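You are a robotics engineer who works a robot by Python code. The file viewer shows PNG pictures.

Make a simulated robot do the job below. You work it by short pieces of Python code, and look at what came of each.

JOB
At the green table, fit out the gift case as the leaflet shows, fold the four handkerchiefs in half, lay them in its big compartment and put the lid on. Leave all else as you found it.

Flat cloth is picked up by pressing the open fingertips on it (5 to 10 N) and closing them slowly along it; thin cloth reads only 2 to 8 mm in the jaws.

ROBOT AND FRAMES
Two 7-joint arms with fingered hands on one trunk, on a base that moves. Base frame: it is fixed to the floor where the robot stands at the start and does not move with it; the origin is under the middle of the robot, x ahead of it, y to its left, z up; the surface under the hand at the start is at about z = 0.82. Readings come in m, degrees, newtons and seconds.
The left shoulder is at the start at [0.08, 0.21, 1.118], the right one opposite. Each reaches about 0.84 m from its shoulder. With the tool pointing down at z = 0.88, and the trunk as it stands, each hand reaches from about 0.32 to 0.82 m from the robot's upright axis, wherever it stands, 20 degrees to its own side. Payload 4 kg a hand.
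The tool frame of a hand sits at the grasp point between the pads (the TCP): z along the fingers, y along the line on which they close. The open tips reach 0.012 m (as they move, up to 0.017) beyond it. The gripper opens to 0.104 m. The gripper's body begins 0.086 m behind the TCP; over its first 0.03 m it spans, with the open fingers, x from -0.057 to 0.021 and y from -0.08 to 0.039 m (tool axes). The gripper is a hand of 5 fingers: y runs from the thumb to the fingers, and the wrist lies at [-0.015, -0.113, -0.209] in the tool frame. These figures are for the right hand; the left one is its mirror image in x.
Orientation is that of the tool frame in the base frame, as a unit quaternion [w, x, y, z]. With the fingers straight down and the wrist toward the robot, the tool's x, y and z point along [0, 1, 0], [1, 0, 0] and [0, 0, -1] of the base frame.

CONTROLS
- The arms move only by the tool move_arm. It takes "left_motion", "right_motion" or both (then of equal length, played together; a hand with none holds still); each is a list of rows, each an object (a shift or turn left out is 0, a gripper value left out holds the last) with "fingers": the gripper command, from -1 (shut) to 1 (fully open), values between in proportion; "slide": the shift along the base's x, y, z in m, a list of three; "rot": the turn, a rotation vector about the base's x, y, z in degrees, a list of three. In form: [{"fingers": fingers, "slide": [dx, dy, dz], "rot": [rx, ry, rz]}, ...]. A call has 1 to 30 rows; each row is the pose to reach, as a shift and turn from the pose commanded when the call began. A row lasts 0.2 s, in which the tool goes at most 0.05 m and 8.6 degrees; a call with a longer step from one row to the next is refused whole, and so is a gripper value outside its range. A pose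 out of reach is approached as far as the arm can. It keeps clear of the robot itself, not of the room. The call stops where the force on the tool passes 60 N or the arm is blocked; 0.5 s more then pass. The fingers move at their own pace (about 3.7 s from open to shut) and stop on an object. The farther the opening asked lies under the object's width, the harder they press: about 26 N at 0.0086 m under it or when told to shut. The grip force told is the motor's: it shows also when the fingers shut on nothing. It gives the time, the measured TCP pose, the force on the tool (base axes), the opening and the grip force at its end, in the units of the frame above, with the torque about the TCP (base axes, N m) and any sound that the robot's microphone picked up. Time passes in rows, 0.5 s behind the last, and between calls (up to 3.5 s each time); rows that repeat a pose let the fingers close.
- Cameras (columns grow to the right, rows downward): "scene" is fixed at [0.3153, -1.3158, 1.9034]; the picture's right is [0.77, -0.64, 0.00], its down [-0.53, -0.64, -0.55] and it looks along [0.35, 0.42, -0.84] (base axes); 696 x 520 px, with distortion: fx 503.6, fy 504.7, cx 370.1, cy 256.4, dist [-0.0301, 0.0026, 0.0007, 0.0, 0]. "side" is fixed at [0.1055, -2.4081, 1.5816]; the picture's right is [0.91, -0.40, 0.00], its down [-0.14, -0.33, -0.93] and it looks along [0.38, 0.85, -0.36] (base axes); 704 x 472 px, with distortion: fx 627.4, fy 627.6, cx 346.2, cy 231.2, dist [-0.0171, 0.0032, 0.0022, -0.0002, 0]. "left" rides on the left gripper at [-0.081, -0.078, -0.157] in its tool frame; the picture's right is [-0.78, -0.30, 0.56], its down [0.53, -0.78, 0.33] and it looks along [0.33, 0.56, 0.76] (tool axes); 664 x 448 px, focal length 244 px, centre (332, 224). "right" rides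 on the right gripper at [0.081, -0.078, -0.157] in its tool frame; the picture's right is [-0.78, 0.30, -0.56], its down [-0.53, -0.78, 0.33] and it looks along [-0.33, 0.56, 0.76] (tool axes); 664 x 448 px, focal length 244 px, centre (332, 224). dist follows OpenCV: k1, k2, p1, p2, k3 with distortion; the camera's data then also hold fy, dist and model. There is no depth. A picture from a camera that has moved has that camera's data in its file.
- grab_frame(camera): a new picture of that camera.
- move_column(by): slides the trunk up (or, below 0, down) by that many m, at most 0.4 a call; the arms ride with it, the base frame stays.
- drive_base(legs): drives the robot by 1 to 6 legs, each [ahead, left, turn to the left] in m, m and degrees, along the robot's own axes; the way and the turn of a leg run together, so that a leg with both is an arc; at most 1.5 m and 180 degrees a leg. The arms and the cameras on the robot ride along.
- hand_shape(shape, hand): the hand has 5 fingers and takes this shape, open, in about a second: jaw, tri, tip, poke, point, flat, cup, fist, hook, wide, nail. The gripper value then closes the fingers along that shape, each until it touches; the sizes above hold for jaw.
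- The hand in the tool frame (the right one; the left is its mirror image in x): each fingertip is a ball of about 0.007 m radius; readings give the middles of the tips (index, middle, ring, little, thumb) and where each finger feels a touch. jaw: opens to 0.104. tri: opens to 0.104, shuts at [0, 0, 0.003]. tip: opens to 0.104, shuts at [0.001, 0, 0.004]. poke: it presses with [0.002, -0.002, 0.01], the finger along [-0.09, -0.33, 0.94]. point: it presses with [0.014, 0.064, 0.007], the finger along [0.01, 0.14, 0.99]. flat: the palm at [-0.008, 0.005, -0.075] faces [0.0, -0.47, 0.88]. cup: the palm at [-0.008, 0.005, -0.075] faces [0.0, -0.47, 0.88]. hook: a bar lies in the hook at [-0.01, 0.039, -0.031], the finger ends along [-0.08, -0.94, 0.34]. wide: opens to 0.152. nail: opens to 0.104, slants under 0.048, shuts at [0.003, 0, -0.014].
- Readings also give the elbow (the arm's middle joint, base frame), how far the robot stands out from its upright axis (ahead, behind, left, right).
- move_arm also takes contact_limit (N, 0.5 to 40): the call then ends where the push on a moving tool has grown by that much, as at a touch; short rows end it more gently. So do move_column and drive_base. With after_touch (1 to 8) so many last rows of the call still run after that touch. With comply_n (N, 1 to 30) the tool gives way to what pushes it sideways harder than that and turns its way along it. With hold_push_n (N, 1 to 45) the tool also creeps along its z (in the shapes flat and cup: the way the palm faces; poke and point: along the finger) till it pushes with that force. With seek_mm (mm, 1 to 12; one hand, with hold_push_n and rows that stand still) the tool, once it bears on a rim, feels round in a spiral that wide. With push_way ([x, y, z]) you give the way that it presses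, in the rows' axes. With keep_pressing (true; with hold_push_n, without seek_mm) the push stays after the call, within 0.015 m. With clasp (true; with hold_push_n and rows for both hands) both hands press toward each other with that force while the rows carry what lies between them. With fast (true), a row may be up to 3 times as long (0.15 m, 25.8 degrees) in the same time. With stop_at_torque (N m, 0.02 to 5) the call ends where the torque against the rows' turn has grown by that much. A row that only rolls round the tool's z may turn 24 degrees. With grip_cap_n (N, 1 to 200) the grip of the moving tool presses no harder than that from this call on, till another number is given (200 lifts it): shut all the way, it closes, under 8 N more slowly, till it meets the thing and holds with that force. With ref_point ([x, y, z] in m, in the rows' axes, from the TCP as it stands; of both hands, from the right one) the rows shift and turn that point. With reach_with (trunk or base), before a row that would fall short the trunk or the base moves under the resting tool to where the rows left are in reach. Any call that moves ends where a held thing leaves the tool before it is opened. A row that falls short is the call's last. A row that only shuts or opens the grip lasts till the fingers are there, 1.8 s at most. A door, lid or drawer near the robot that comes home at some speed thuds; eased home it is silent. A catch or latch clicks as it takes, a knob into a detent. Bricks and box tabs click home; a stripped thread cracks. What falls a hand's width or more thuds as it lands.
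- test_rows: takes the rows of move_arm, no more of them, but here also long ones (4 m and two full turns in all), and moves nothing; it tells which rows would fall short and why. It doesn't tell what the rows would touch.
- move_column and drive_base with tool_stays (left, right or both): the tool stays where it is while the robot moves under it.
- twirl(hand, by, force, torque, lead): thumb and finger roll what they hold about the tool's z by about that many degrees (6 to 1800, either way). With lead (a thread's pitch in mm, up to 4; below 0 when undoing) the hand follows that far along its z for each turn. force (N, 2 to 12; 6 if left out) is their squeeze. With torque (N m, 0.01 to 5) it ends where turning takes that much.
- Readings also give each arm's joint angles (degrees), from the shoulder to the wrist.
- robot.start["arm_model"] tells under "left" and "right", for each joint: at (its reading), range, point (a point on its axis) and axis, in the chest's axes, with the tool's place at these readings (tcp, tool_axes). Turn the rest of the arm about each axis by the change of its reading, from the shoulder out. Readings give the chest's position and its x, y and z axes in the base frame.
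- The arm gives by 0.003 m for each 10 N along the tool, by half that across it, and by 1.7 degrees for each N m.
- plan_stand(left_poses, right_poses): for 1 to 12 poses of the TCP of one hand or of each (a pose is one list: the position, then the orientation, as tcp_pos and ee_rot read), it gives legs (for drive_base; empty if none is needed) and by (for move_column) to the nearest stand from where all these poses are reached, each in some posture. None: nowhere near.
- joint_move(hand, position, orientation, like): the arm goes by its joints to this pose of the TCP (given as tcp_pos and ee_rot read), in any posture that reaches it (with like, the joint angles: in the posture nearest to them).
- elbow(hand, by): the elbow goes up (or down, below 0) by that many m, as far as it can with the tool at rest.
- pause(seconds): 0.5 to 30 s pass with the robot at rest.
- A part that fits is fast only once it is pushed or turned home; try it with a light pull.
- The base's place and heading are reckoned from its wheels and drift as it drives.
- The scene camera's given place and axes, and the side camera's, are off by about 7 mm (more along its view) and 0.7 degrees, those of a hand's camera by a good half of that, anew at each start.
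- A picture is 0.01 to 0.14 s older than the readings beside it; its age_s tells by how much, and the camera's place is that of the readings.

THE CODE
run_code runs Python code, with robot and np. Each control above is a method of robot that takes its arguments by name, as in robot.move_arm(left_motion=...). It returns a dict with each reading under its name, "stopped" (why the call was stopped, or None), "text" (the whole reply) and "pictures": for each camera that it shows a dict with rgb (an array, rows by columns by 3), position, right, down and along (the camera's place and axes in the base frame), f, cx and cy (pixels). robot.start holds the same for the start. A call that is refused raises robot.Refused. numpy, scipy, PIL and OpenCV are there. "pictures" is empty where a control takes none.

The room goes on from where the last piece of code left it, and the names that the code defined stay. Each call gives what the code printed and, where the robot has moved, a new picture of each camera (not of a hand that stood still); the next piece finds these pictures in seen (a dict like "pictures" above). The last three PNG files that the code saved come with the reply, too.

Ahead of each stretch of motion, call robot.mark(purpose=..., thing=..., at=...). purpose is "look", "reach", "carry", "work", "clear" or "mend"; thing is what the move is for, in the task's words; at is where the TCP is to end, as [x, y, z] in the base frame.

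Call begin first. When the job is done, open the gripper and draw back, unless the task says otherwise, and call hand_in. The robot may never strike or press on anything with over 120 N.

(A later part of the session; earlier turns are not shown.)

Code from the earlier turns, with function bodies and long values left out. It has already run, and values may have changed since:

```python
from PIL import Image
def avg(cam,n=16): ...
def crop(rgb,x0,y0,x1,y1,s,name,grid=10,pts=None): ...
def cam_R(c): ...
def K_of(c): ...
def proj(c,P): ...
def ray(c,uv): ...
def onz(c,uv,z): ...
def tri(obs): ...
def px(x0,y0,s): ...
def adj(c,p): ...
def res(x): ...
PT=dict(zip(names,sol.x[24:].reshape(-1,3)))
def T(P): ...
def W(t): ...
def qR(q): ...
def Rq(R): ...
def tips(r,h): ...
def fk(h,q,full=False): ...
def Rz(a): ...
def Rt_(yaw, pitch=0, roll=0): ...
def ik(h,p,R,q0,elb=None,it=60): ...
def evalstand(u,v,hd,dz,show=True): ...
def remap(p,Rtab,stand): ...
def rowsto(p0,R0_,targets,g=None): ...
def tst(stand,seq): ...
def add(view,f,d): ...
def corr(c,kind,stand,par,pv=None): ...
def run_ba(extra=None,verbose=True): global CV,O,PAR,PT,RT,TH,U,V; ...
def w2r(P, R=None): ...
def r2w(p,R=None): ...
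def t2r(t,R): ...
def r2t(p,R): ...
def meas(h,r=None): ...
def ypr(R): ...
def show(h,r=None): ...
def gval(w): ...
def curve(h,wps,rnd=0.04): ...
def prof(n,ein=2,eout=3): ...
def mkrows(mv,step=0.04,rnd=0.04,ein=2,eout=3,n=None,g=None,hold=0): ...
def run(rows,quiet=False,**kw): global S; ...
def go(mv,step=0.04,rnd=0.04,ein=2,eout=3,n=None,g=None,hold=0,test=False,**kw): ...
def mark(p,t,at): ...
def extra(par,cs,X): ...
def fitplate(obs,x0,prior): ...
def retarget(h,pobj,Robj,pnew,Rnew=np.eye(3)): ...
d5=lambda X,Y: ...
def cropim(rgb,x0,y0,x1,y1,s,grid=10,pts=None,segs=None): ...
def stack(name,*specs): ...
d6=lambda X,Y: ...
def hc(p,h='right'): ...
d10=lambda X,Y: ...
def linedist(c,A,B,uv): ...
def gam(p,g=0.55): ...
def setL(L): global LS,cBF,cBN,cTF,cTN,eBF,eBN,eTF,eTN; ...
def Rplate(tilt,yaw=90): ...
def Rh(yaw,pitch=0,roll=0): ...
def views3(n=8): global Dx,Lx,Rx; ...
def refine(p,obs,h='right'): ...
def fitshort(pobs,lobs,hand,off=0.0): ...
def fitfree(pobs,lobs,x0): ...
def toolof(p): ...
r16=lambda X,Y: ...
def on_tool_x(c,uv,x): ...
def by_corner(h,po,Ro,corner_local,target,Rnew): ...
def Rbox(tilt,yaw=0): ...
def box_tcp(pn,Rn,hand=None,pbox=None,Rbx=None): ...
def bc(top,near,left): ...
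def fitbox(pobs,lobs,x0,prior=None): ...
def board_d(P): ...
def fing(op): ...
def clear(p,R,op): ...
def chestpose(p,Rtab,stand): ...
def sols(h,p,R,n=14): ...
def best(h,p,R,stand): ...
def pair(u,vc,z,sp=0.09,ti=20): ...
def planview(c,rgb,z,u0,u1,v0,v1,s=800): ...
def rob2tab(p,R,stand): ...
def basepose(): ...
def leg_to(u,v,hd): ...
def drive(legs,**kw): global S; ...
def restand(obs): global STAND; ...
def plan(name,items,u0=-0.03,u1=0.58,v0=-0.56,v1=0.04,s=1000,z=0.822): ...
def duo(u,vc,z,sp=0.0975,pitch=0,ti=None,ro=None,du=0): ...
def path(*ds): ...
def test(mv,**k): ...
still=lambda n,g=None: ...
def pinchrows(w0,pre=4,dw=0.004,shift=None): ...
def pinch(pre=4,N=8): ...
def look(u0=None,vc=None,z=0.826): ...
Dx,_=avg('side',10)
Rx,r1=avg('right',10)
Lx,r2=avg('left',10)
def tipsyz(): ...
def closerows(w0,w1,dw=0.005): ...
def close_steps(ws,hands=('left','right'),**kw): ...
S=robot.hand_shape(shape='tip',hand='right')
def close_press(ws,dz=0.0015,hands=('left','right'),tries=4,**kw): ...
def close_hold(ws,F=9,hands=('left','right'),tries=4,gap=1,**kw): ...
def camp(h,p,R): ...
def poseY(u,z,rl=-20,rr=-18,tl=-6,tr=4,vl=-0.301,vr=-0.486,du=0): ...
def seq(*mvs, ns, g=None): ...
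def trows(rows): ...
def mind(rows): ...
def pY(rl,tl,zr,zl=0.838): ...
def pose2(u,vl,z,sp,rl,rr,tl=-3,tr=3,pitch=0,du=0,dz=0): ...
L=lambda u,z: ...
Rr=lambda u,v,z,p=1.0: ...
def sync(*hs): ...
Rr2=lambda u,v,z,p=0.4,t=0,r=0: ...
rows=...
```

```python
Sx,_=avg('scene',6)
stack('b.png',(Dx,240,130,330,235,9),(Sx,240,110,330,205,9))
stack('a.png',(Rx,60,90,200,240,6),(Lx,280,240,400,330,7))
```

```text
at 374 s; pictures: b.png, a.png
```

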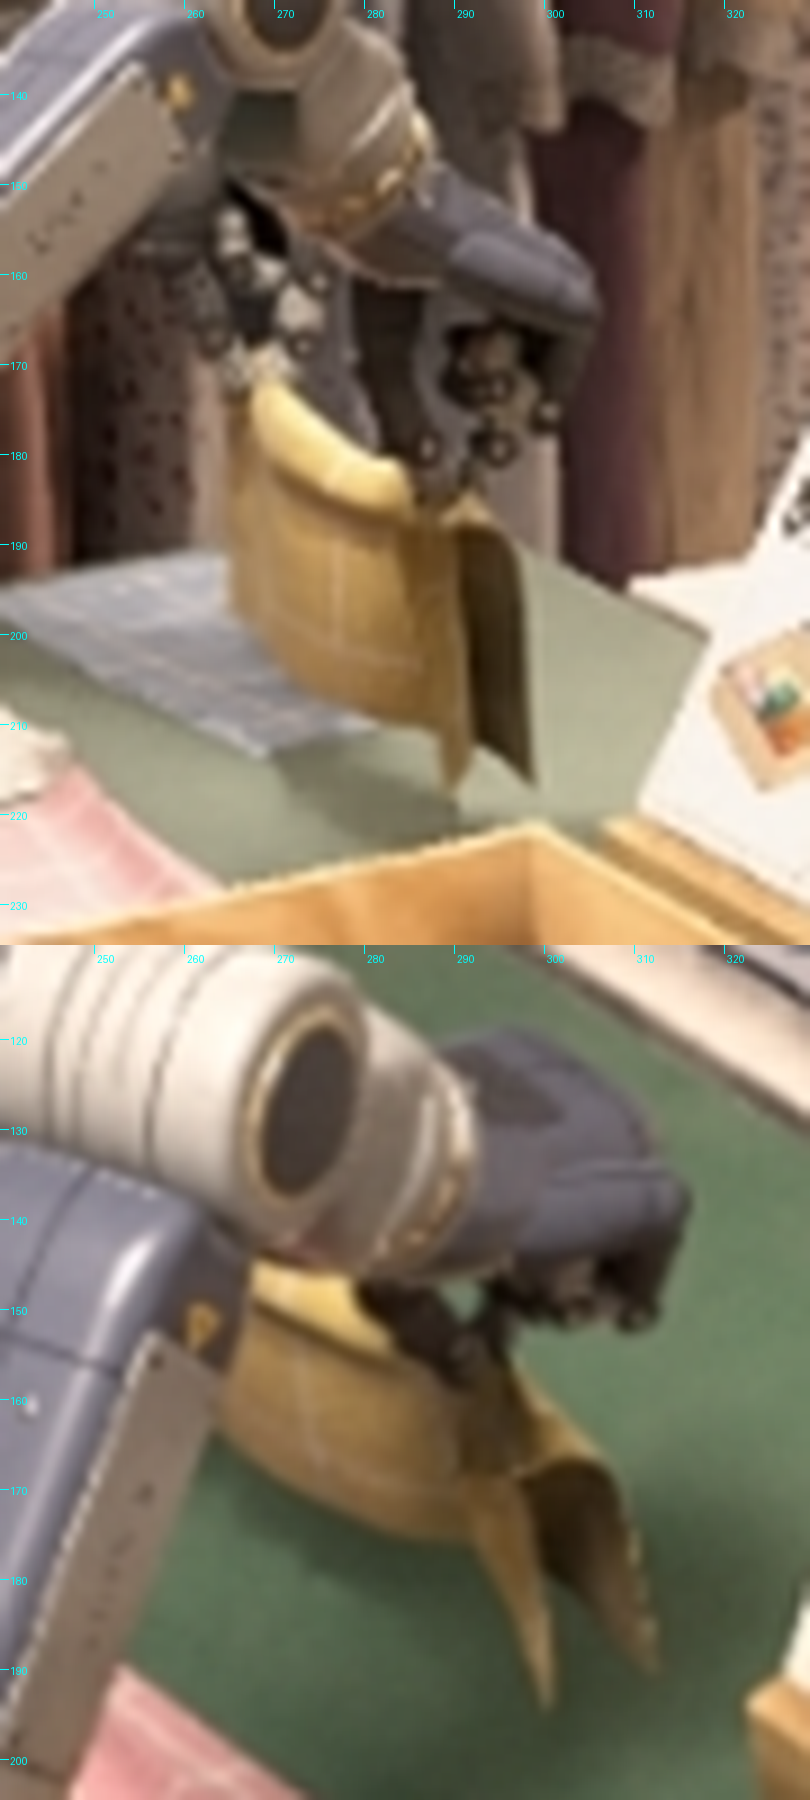

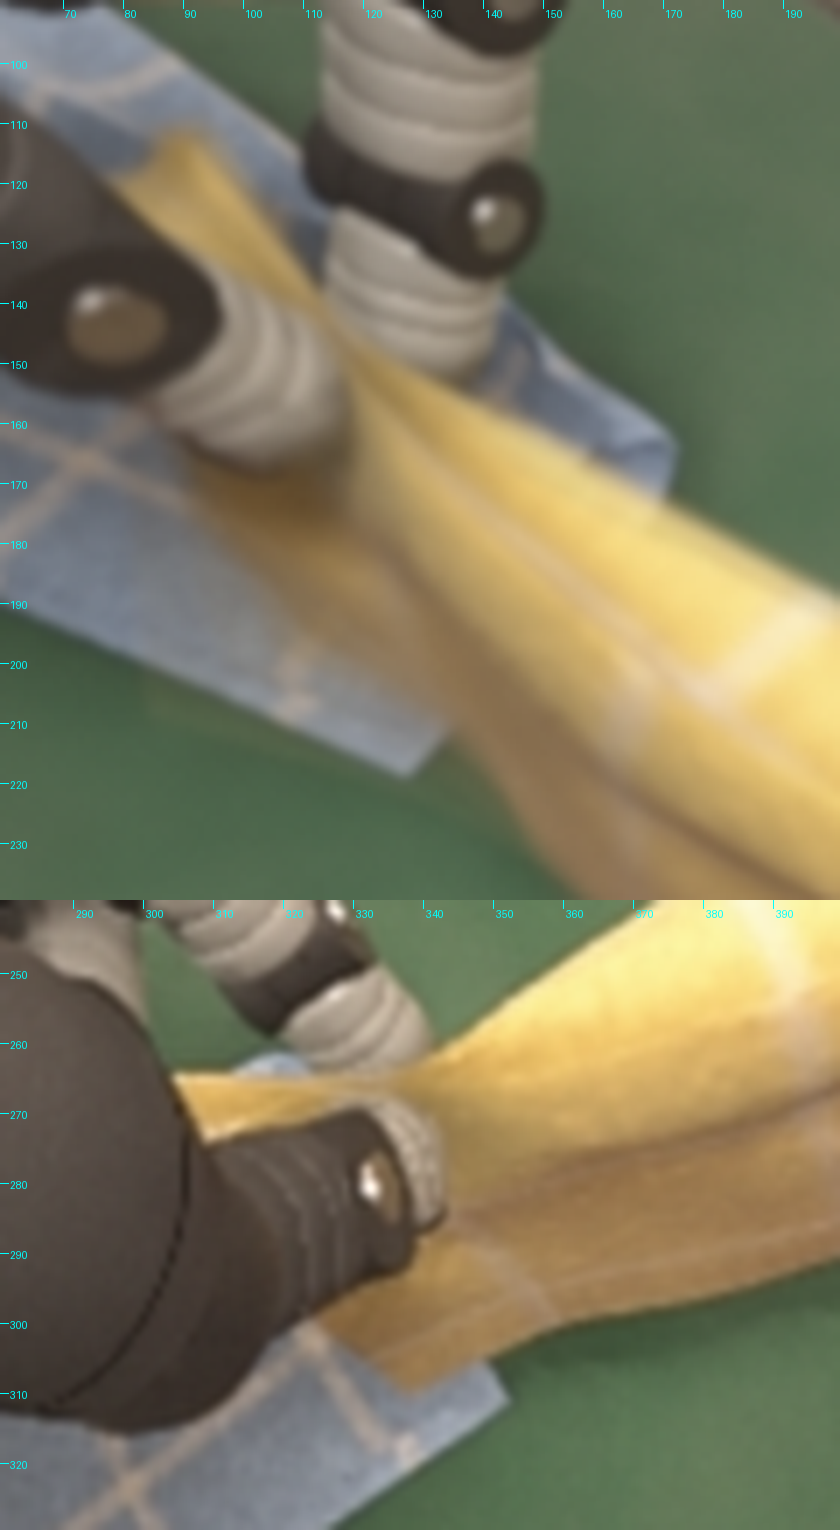

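```python
mark('carry','yellow handkerchief',(0.135,-0.725,1.04))
sync()
mv=path(pose2(0.27,-0.312,1.03,0.161,-10,9,-6,5),pose2(0.15,-0.335,1.045,0.165,-5,12,-6,6))
rows=mkrows(mv,step=0.028,ein=3,eout=4)
print(mind(rows))
if trows(rows): run(rows)
print(basepose())
if not S['stopped']:
    drive([leg_to(-0.247,-0.570,0.0)])
    print(basepose()); show('left'); show('right')
look()
```

```text
[0.07  0.069 0.069 0.068 0.068 0.068 0.068 0.068 0.069 0.069 0.069]
['every row is in reach']
left tcp [ 0.1501 -0.3356  1.0445] yaw,aboutV,aboutU [-6.   -0.11 -4.95] cmd [ 0.15  -0.335  1.045] [-6.  0. -5.] F [ 2.3 -2.   2.1] M [0.14 0.52 0.28] w 0.0019 grip 9.9
right tcp [ 0.1496 -0.5008  1.0452] yaw,aboutV,aboutU [ 6.01 -0.13 12.09] cmd [ 0.15  -0.5    1.045] [ 6.  0. 12.] F [0.6 1.1 1.3] M [0.1  0.25 0.3 ] w 0.0115 grip 10.5
t 377.1 rows 11 stopped: None ["left joints allow a turn about the tool's z of: [240.0, -100.0]", "right joints allow a turn about the tool's z of: [120.0, -210.0]"]
(np.float64(-0.2468705882683825), np.float64(-0.2641794127761563), np.float64(0.6113081129520865))
left tcp [ 0.1506 -0.6562  1.0443] yaw,aboutV,aboutU [-6.73 -0.06 -4.86] cmd [ 0.1506 -0.6562  1.0443] [-6.73 -0.06 -4.86] F [ 1.8 -2.1  2.4] M [0.17 0.54 0.33] w 0.0019 grip 9.4
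right tcp [ 0.1479 -0.8213  1.0447] yaw,aboutV,aboutU [ 5.35 -0.22 12.08] cmd [ 0.1479 -0.8213  1.0447] [ 5.35 -0.22 12.08] F [ 0.5 -0.2  1.8] M [0.05 0.34 0.17] w 0.0115 grip 9.8
t 380.1 None [-0.2475 -0.5861 -0.0887]
(np.float64(-0.2475331418071986), np.float64(-0.5861166753333326), np.float64(-0.08869188704791353))
left tcp [ 0.1506 -0.6562  1.0443] yaw,aboutV,aboutU [-6.73 -0.06 -4.86] cmd [ 0.1506 -0.6562  1.0443] [-6.73 -0.06 -4.86] F [ 1.8 -2.1  2.4] M [0.17 0.54 0.33] w 0.0019 grip 9.4
right tcp [ 0.1479 -0.8213  1.0447] yaw,aboutV,aboutU [ 5.35 -0.22 12.08] cmd [ 0.1479 -0.8213  1.0447] [ 5.35 -0.22 12.08] F [ 0.5 -0.2  1.8] M [0.05 0.34 0.17] w 0.0115 grip 9.8
at 381 s; pictures: scene, right, left, side, a.png
```

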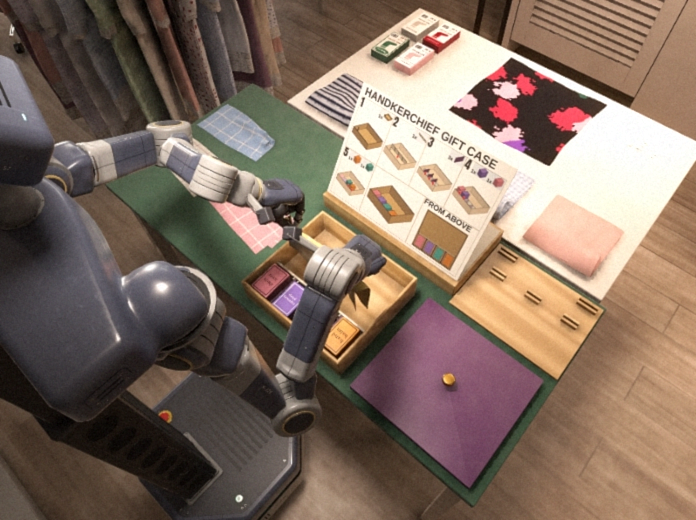

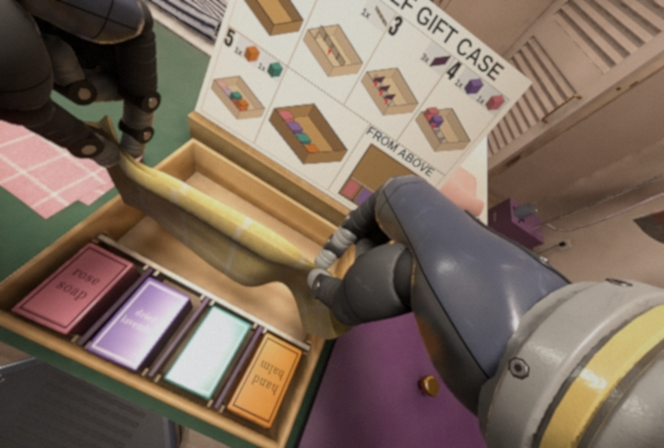

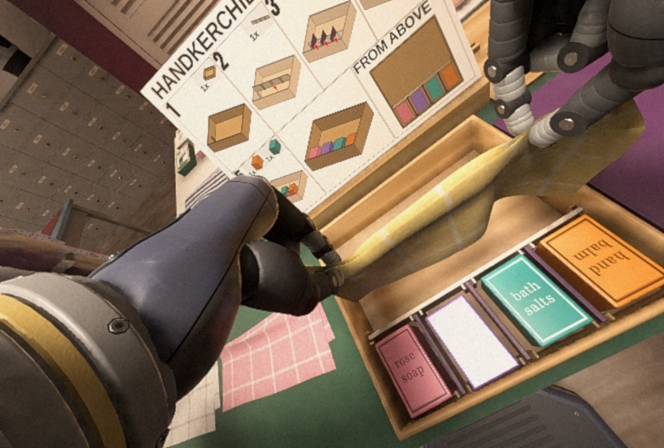

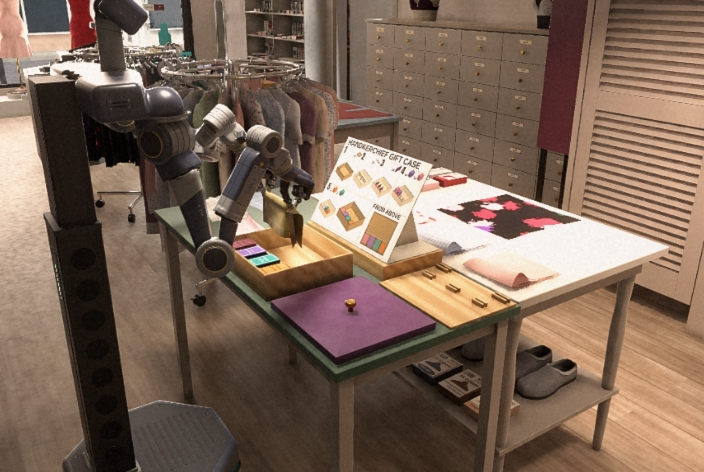

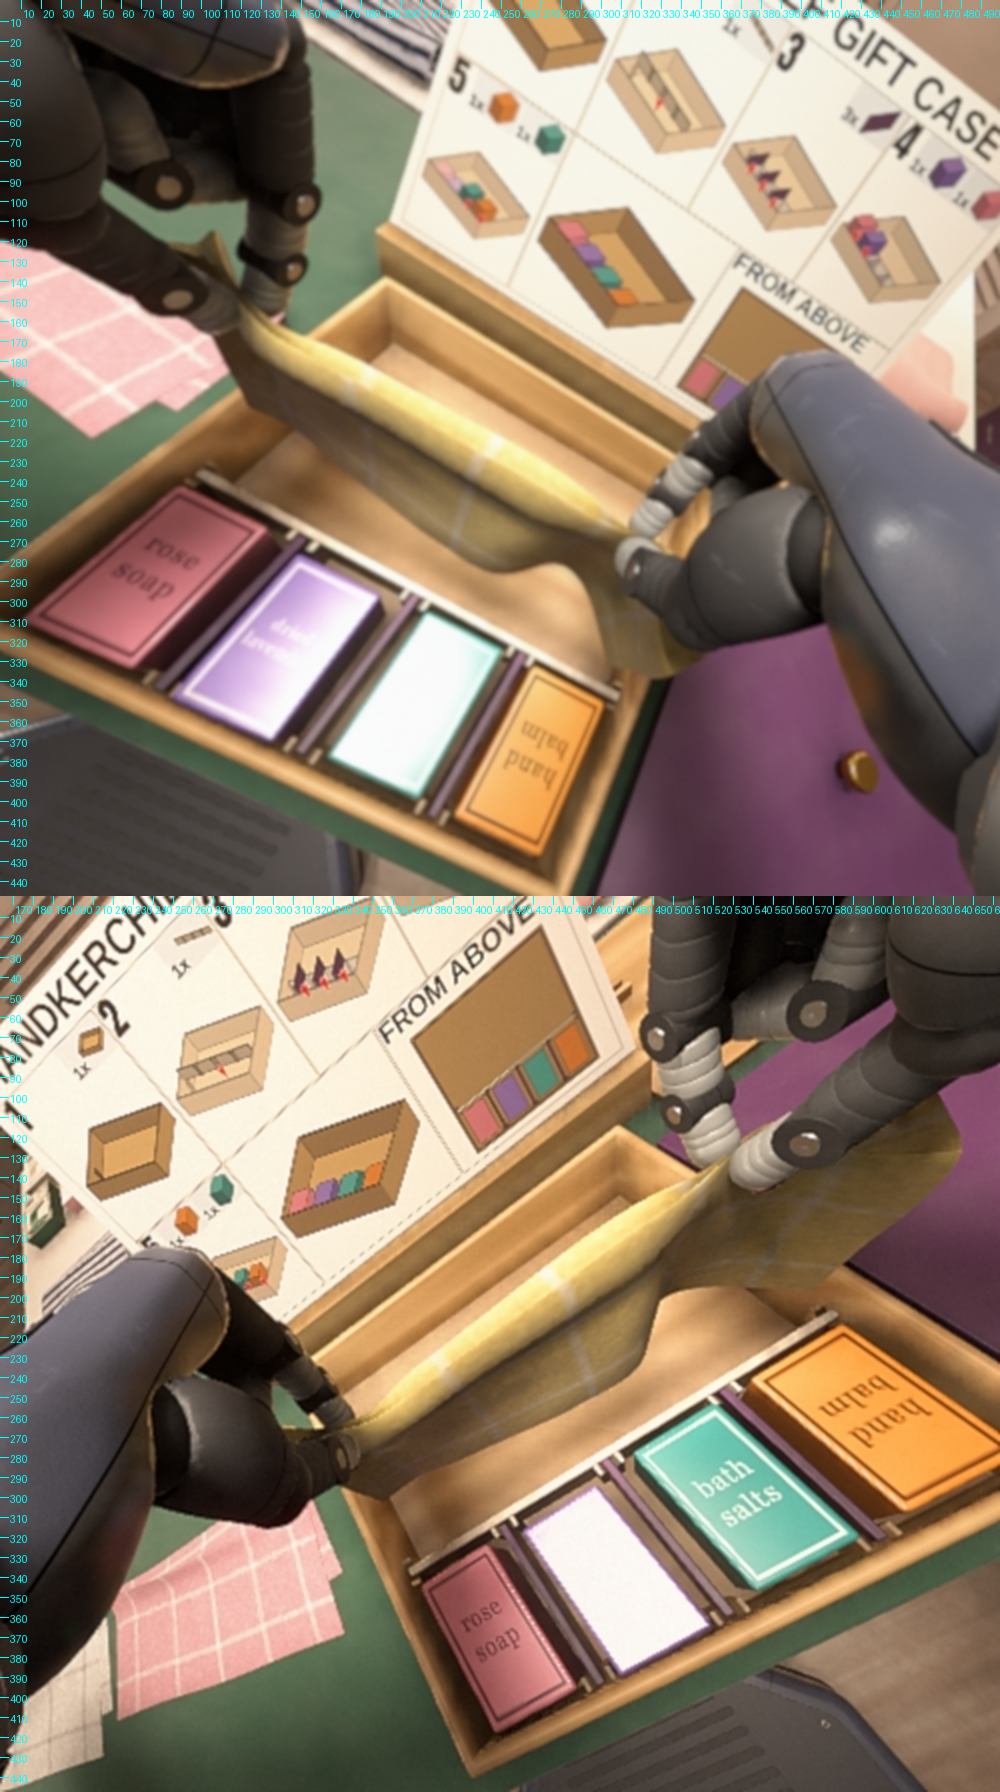

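```python
print({k:T(v).round(4) for k,v in PT.items() if k.startswith(('case','lid','knob'))})
from PIL import ImageDraw
def overlay(name,items,pts,s=8,r=18):
    tiles=[]
    for pic,h in items:
        c=hc(pic,h)
        for nm,P in pts.items():
            uv=proj(c,P)[0]
            if 5<uv[0]<659 and 5<uv[1]<443 and (np.array(P)-c['position'])@c['along']>0:
                x0,y0=int(uv[0])-r,int(uv[1])-r
                im=Image.fromarray(pic['rgb']).crop((x0,y0,x0+2*r,y0+2*r)).resize((2*r*s,2*r*s),Image.LANCZOS); d=ImageDraw.Draw(im)
                x,y=(uv[0]-x0+0.5)*s,(uv[1]-y0+0.5)*s; d.line([x-8,y,x+8,y],fill=(255,0,0)); d.line([x,y-8,x,y+8],fill=(255,0,0)); d.text((3,3),'%s %s %.1f,%.1f'%(h,nm,*uv),fill=(0,255,255))
                tiles.append(im)
    n=len(tiles); w=2*r*s; o=Image.new('RGB',(w*min(n,4),w*((n+3)//4)))
    for i,t in enumerate(tiles): o.paste(t,((i%4)*w,(i//4)*w))
    o.save(name)
overlay('b.png',[(Lx,'left'),(Rx,'right')],{k:v for k,v in PT.items() if k.startswith(('case','knob'))})
print(T(r2w(S['left_elbow'])),T(r2w(S['right_elbow'])),S['chest position'],S['left_joint angles'],S['right_joint angles'])
```

```text
{'case_nl': array([ 0.0227, -0.5844,  0.897 ]), 'case_fl': array([ 0.2949, -0.5841,  0.897 ]), 'case_fr': array([ 0.296 , -0.8875,  0.8971]), 'case_nr': array([ 0.022 , -0.8878,  0.897 ]), 'lid_nl': array([ 0.0176, -0.9242,  0.8405]), 'lid_fl': array([ 0.3006, -0.9235,  0.8406]), 'lid_fr': array([ 0.3002, -1.238 ,  0.8406]), 'lid_nr': array([ 0.0172, -1.2384,  0.8406]), 'knob': array([ 0.1594, -1.0804,  0.8644])}
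[ 0.0973 -0.344   1.121 ] [-0.1117 -0.904   0.986 ] [0.184, -0.7215, 1.2587] [2.2, 63.9, -71.5, 109.3, 30.1, -106.4, 79.2] [56.7, 27.8, -36.2, 127.7, 42.5, -109.1, 8.8]
at 381 s; pictures: b.png
```

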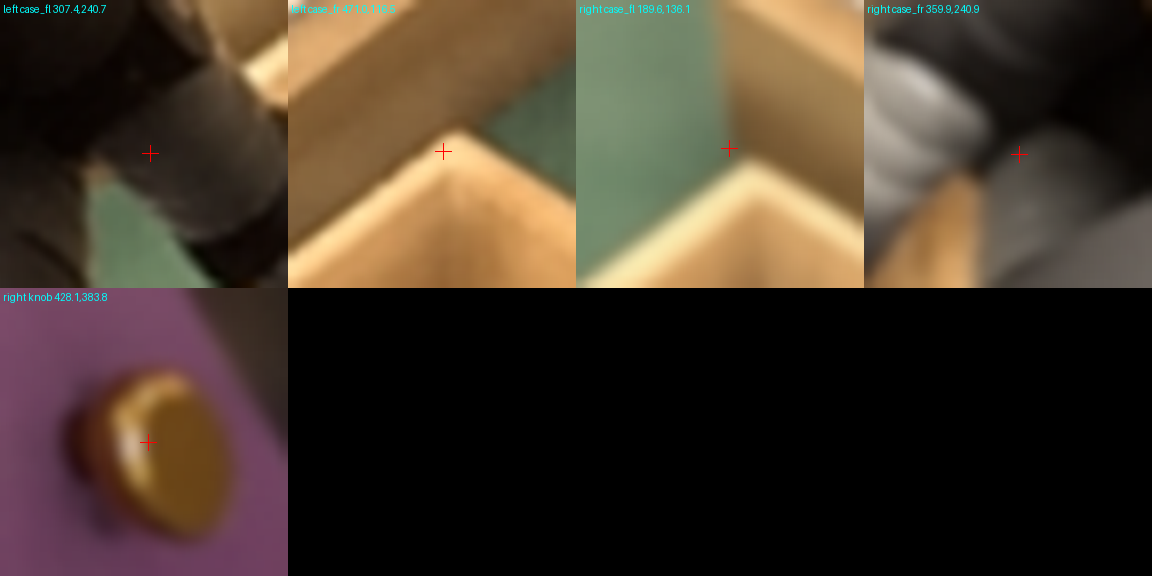

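```python
restand([(Lx,'left','case_fr',(472.7,113.7)),(Rx,'right','case_fl',(192.4,137.4)),(Lx,'left','case_nl',(398.7,440.5))])
show('left'); show('right')
VL=-0.641
wp=[pose2(0.138,VL,1.01,0.165,-5,12,-6,6,pitch=-4),pose2(0.140,VL,0.955,0.165,-4,12,-6,6,pitch=-10),pose2(0.185,VL,0.915,0.165,-4,12,-6,6,pitch=-15),pose2(0.232,VL,0.878,0.165,-4,12,-6,6,pitch=-20),pose2(0.252,VL,0.864,0.165,-4,12,-6,6,pitch=-20)]
rows=mkrows(path(*wp),step=0.02,rnd=0.025); print(len(rows['left_motion']),mind(rows)); trows(rows)
for h in('left','right'):
    p,R=wp[-1][h]; sg=1 if h=='left' else -1
    for nm,q in [('PIP',(0,0.039,-0.028)),('MCP',(0,0.043,-0.07)),('littlePIP',(0.05*sg,0.025,-0.046)),('littletip',(0.044*sg,-0.012,-0.056)),('palm side',(0.058*sg,0.03,-0.075)),('heel',(0.058*sg,-0.08,-0.10)),('thumb',(0,-0.04,-0.04)),('wrist',(0.015*sg,-0.113,-0.209))]: print(h,nm,(p+R@np.array(q)).round(3))
```

```text
drift [-0.0015  0.003 ] 0.08 rms 2.3 0.34 [ 0.1  0.7  0.2 -0.4  0.3 -0.1]
base [-0.249  -0.5832 -0.0107]
left tcp [ 0.1492 -0.6527  1.0443] yaw,aboutV,aboutU [-6.66 -0.06 -4.86] cmd [ 0.1492 -0.6527  1.0443] [-6.66 -0.06 -4.86] F [ 1.8 -2.1  2.4] M [0.17 0.54 0.33] w 0.0019 grip 9.4
right tcp [ 0.1467 -0.8178  1.0447] yaw,aboutV,aboutU [ 5.43 -0.22 12.08] cmd [ 0.1467 -0.8178  1.0447] [ 5.43 -0.22 12.08] F [ 0.5 -0.2  1.8] M [0.05 0.34 0.17] w 0.0115 grip 9.8
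15 [0.069 0.07  0.071 0.071 0.072 0.072 0.073 0.074 0.074 0.075 0.076 0.077 0.077 0.077 0.077]
['every row is in reach']
left PIP [ 0.279 -0.642  0.904]
left MCP [ 0.269 -0.638  0.944]
left littlePIP [ 0.266 -0.589  0.912]
left littletip [ 0.228 -0.59   0.91 ]
left palm side [ 0.263 -0.579  0.941]
left heel [ 0.151 -0.565  0.927]
left thumb [ 0.201 -0.633  0.888]
left wrist [ 0.079 -0.593  1.02 ]
right PIP [ 0.28  -0.809  0.903]
right MCP [ 0.27  -0.819  0.943]
right littlePIP [ 0.27  -0.863  0.905]
right littletip [ 0.231 -0.863  0.903]
right palm side [ 0.267 -0.877  0.932]
right heel [ 0.156 -0.894  0.917]
right thumb [ 0.202 -0.82   0.887]
right wrist [ 0.084 -0.882  1.015]
at 381 s; pictures: scene, side
```

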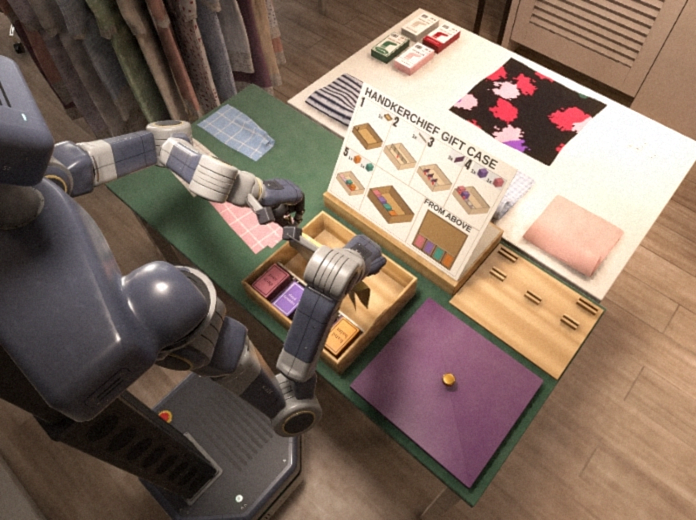

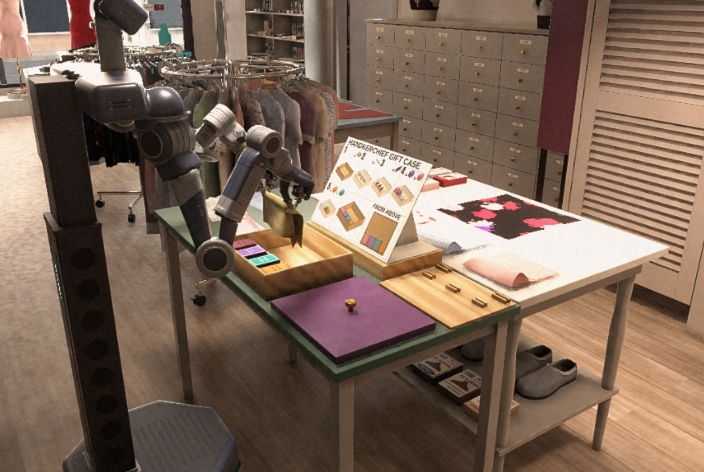

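```python
mark('carry','yellow handkerchief',(0.252,-0.724,0.862))
wp[-1]=pose2(0.245,VL,0.869,0.165,-4,12,-6,6,pitch=-20)
rows=mkrows(path(*wp),step=0.02,rnd=0.025,ein=2,eout=4)
run(rows)
look(0.0,-0.736,0.83)
```

```text
left tcp [ 0.2448 -0.6396  0.8687] yaw,aboutV,aboutU [ -5.99 -20.02  -4.07] cmd [ 0.245 -0.641  0.869] [ -6. -20.  -4.] F [ 0.4 -1.4  3.6] M [0.15 0.48 0.49] w 0.0018 grip 9.8
right tcp [ 0.2448 -0.8043  0.8693] yaw,aboutV,aboutU [  6.15 -19.92  11.96] cmd [ 0.245 -0.806  0.869] [  6. -20.  12.] F [-1.  -0.6  4. ] M [-0.02  0.24  0.21] w 0.0115 grip 10.3
t 384.0 rows 15 stopped: None ["left joints allow a turn about the tool's z of: [360.0, -130.0]", "right joints allow a turn about the tool's z of: [160.0, -190.0]"]
at 384 s; pictures: scene, right, left, side, a.png, c.png
```

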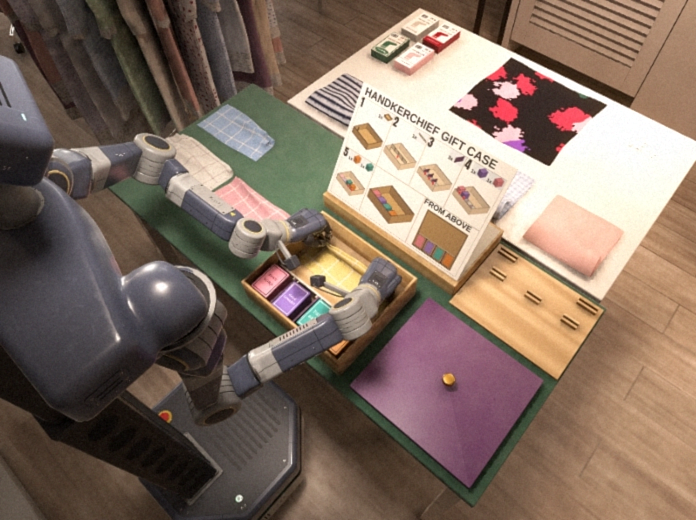

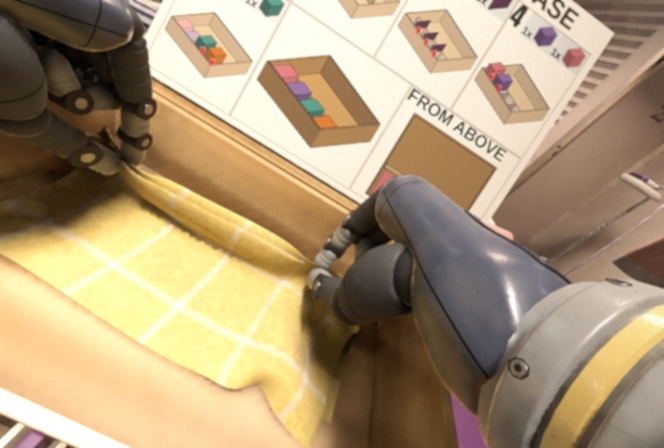

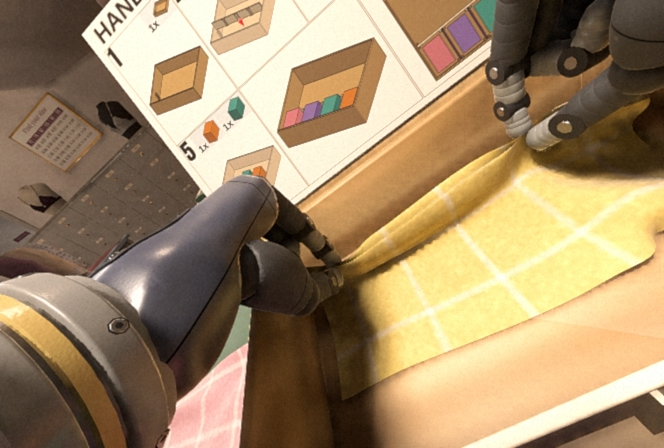

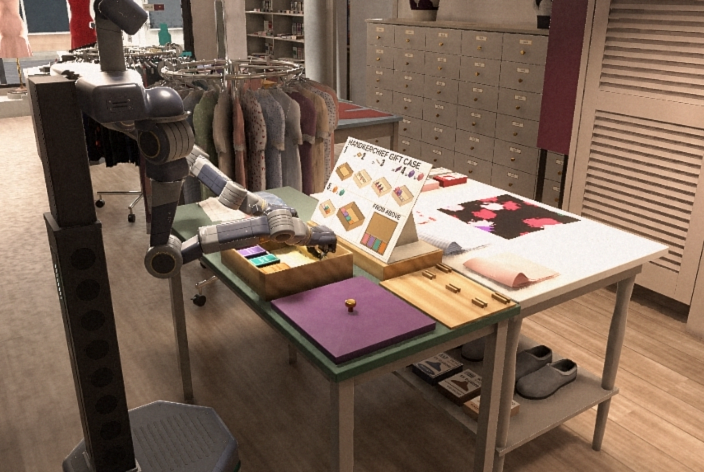

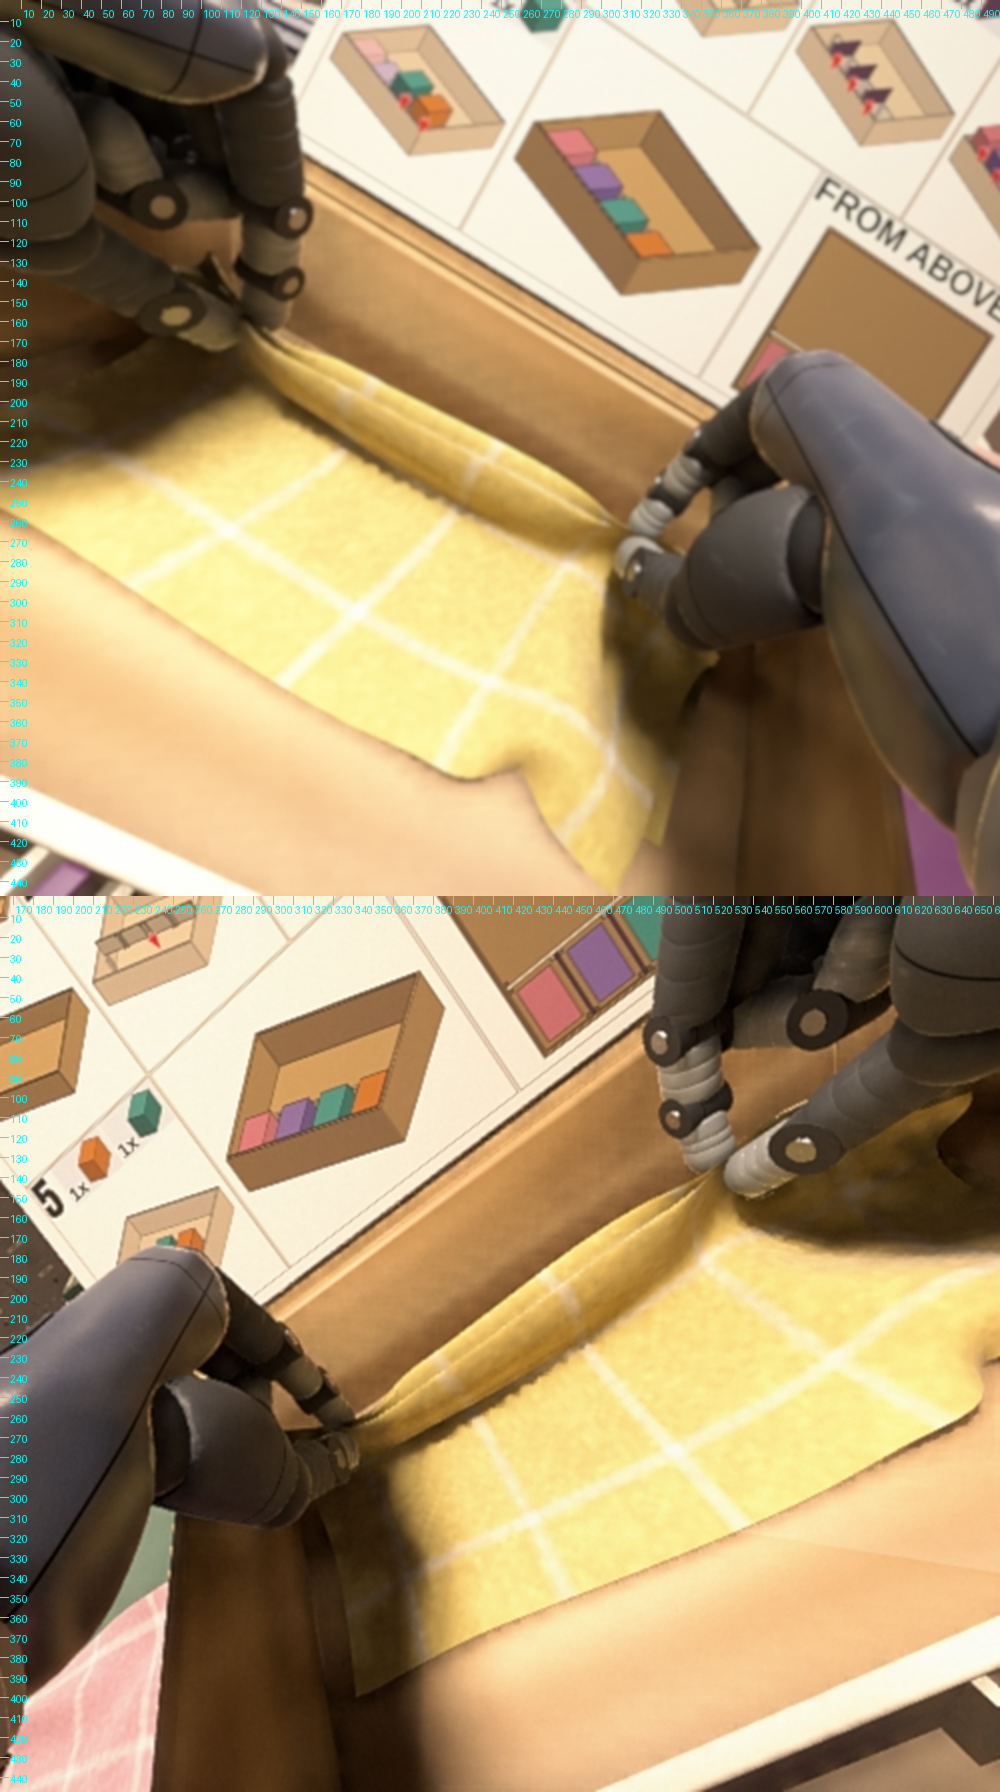

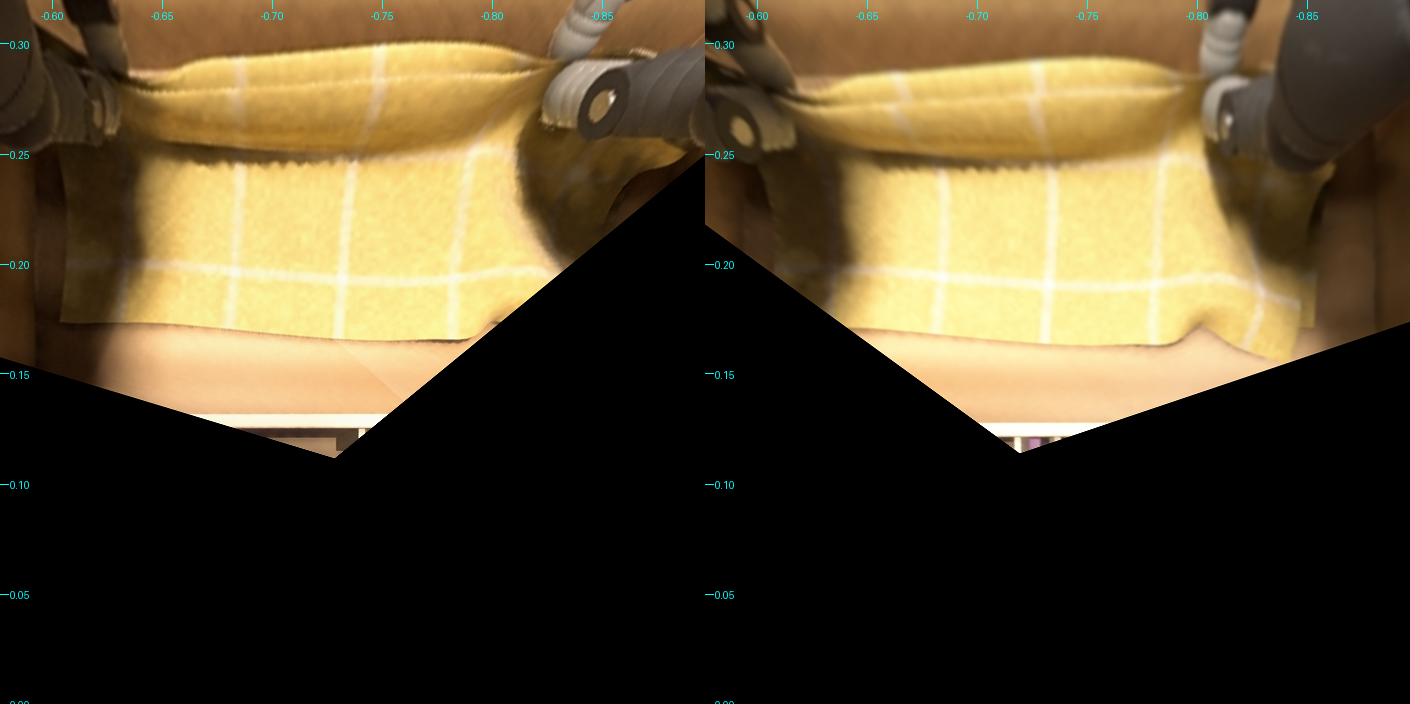

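```python
sync()
rows=seq(pose2(0.258,VL-0.002,0.859,0.165,-4,12,-6,6,pitch=-21),ns=[3])
run(rows,contact_limit=10)
mark('clear','yellow handkerchief',(0.25,-0.724,0.96))
sync()
rows=seq(pose2(0.258,VL-0.002,0.860,0.165,-4,12,-6,6,pitch=-21),pose2(0.259,VL-0.002,0.862,0.165,-4,12,-6,6,pitch=-21),pose2(0.26,VL-0.002,0.905,0.165,-4,12,-6,6,pitch=-19),pose2(0.25,VL+0.01,0.95,0.17,-4,11,-5,5,pitch=-12),ns=[2,2,3,3],g=gval(0.022))
run(rows)
look(0.05,-0.736,0.832)
```

```text
left tcp [ 0.2578 -0.6433  0.8597] yaw,aboutV,aboutU [ -6.04 -21.35  -3.94] cmd [ 0.258 -0.643  0.859] [ -6. -21.  -4.] F [ 0.4 -1.2  0.5] M [-0.06 -0.05 -0.05] w 0.0015 grip 4.5
right tcp [ 0.2579 -0.8084  0.8588] yaw,aboutV,aboutU [  5.74 -21.1   11.82] cmd [ 0.258 -0.808  0.859] [  6. -21.  12.] F [-0.3  2.4 -2.2] M [-0.07 -0.17 -0.13] w 0.0115 grip 9.8
t 385.4 rows 3 stopped: None ["left joints allow a turn about the tool's z of: [360.0, -130.0]", "right joints allow a turn about the tool's z of: [170.0, -190.0]"]
left tcp [ 0.2496 -0.6311  0.9499] yaw,aboutV,aboutU [ -4.77 -11.8   -3.94] cmd [ 0.25  -0.631  0.95 ] [ -5. -12.  -4.] F [-0.4 -0.4 -1.7] M [ 0.02 -0.23 -0.25] w 0.0219 grip 0.1
right tcp [ 0.2509 -0.8009  0.9504] yaw,aboutV,aboutU [  4.75 -12.03  11.21] cmd [ 0.25  -0.801  0.95 ] [  5. -12.  11.] F [ 0.5  1.4 -3.2] M [ 0.05 -0.23 -0.07] w 0.0215 grip 0.1
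t 387.8 rows 10 stopped: None ["left joints allow a turn about the tool's z of: [60.0, -110.0]", "right joints allow a turn about the tool's z of: [90.0, -190.0]"]
at 388 s; pictures: scene, right, left, side, a.png, c.png
```

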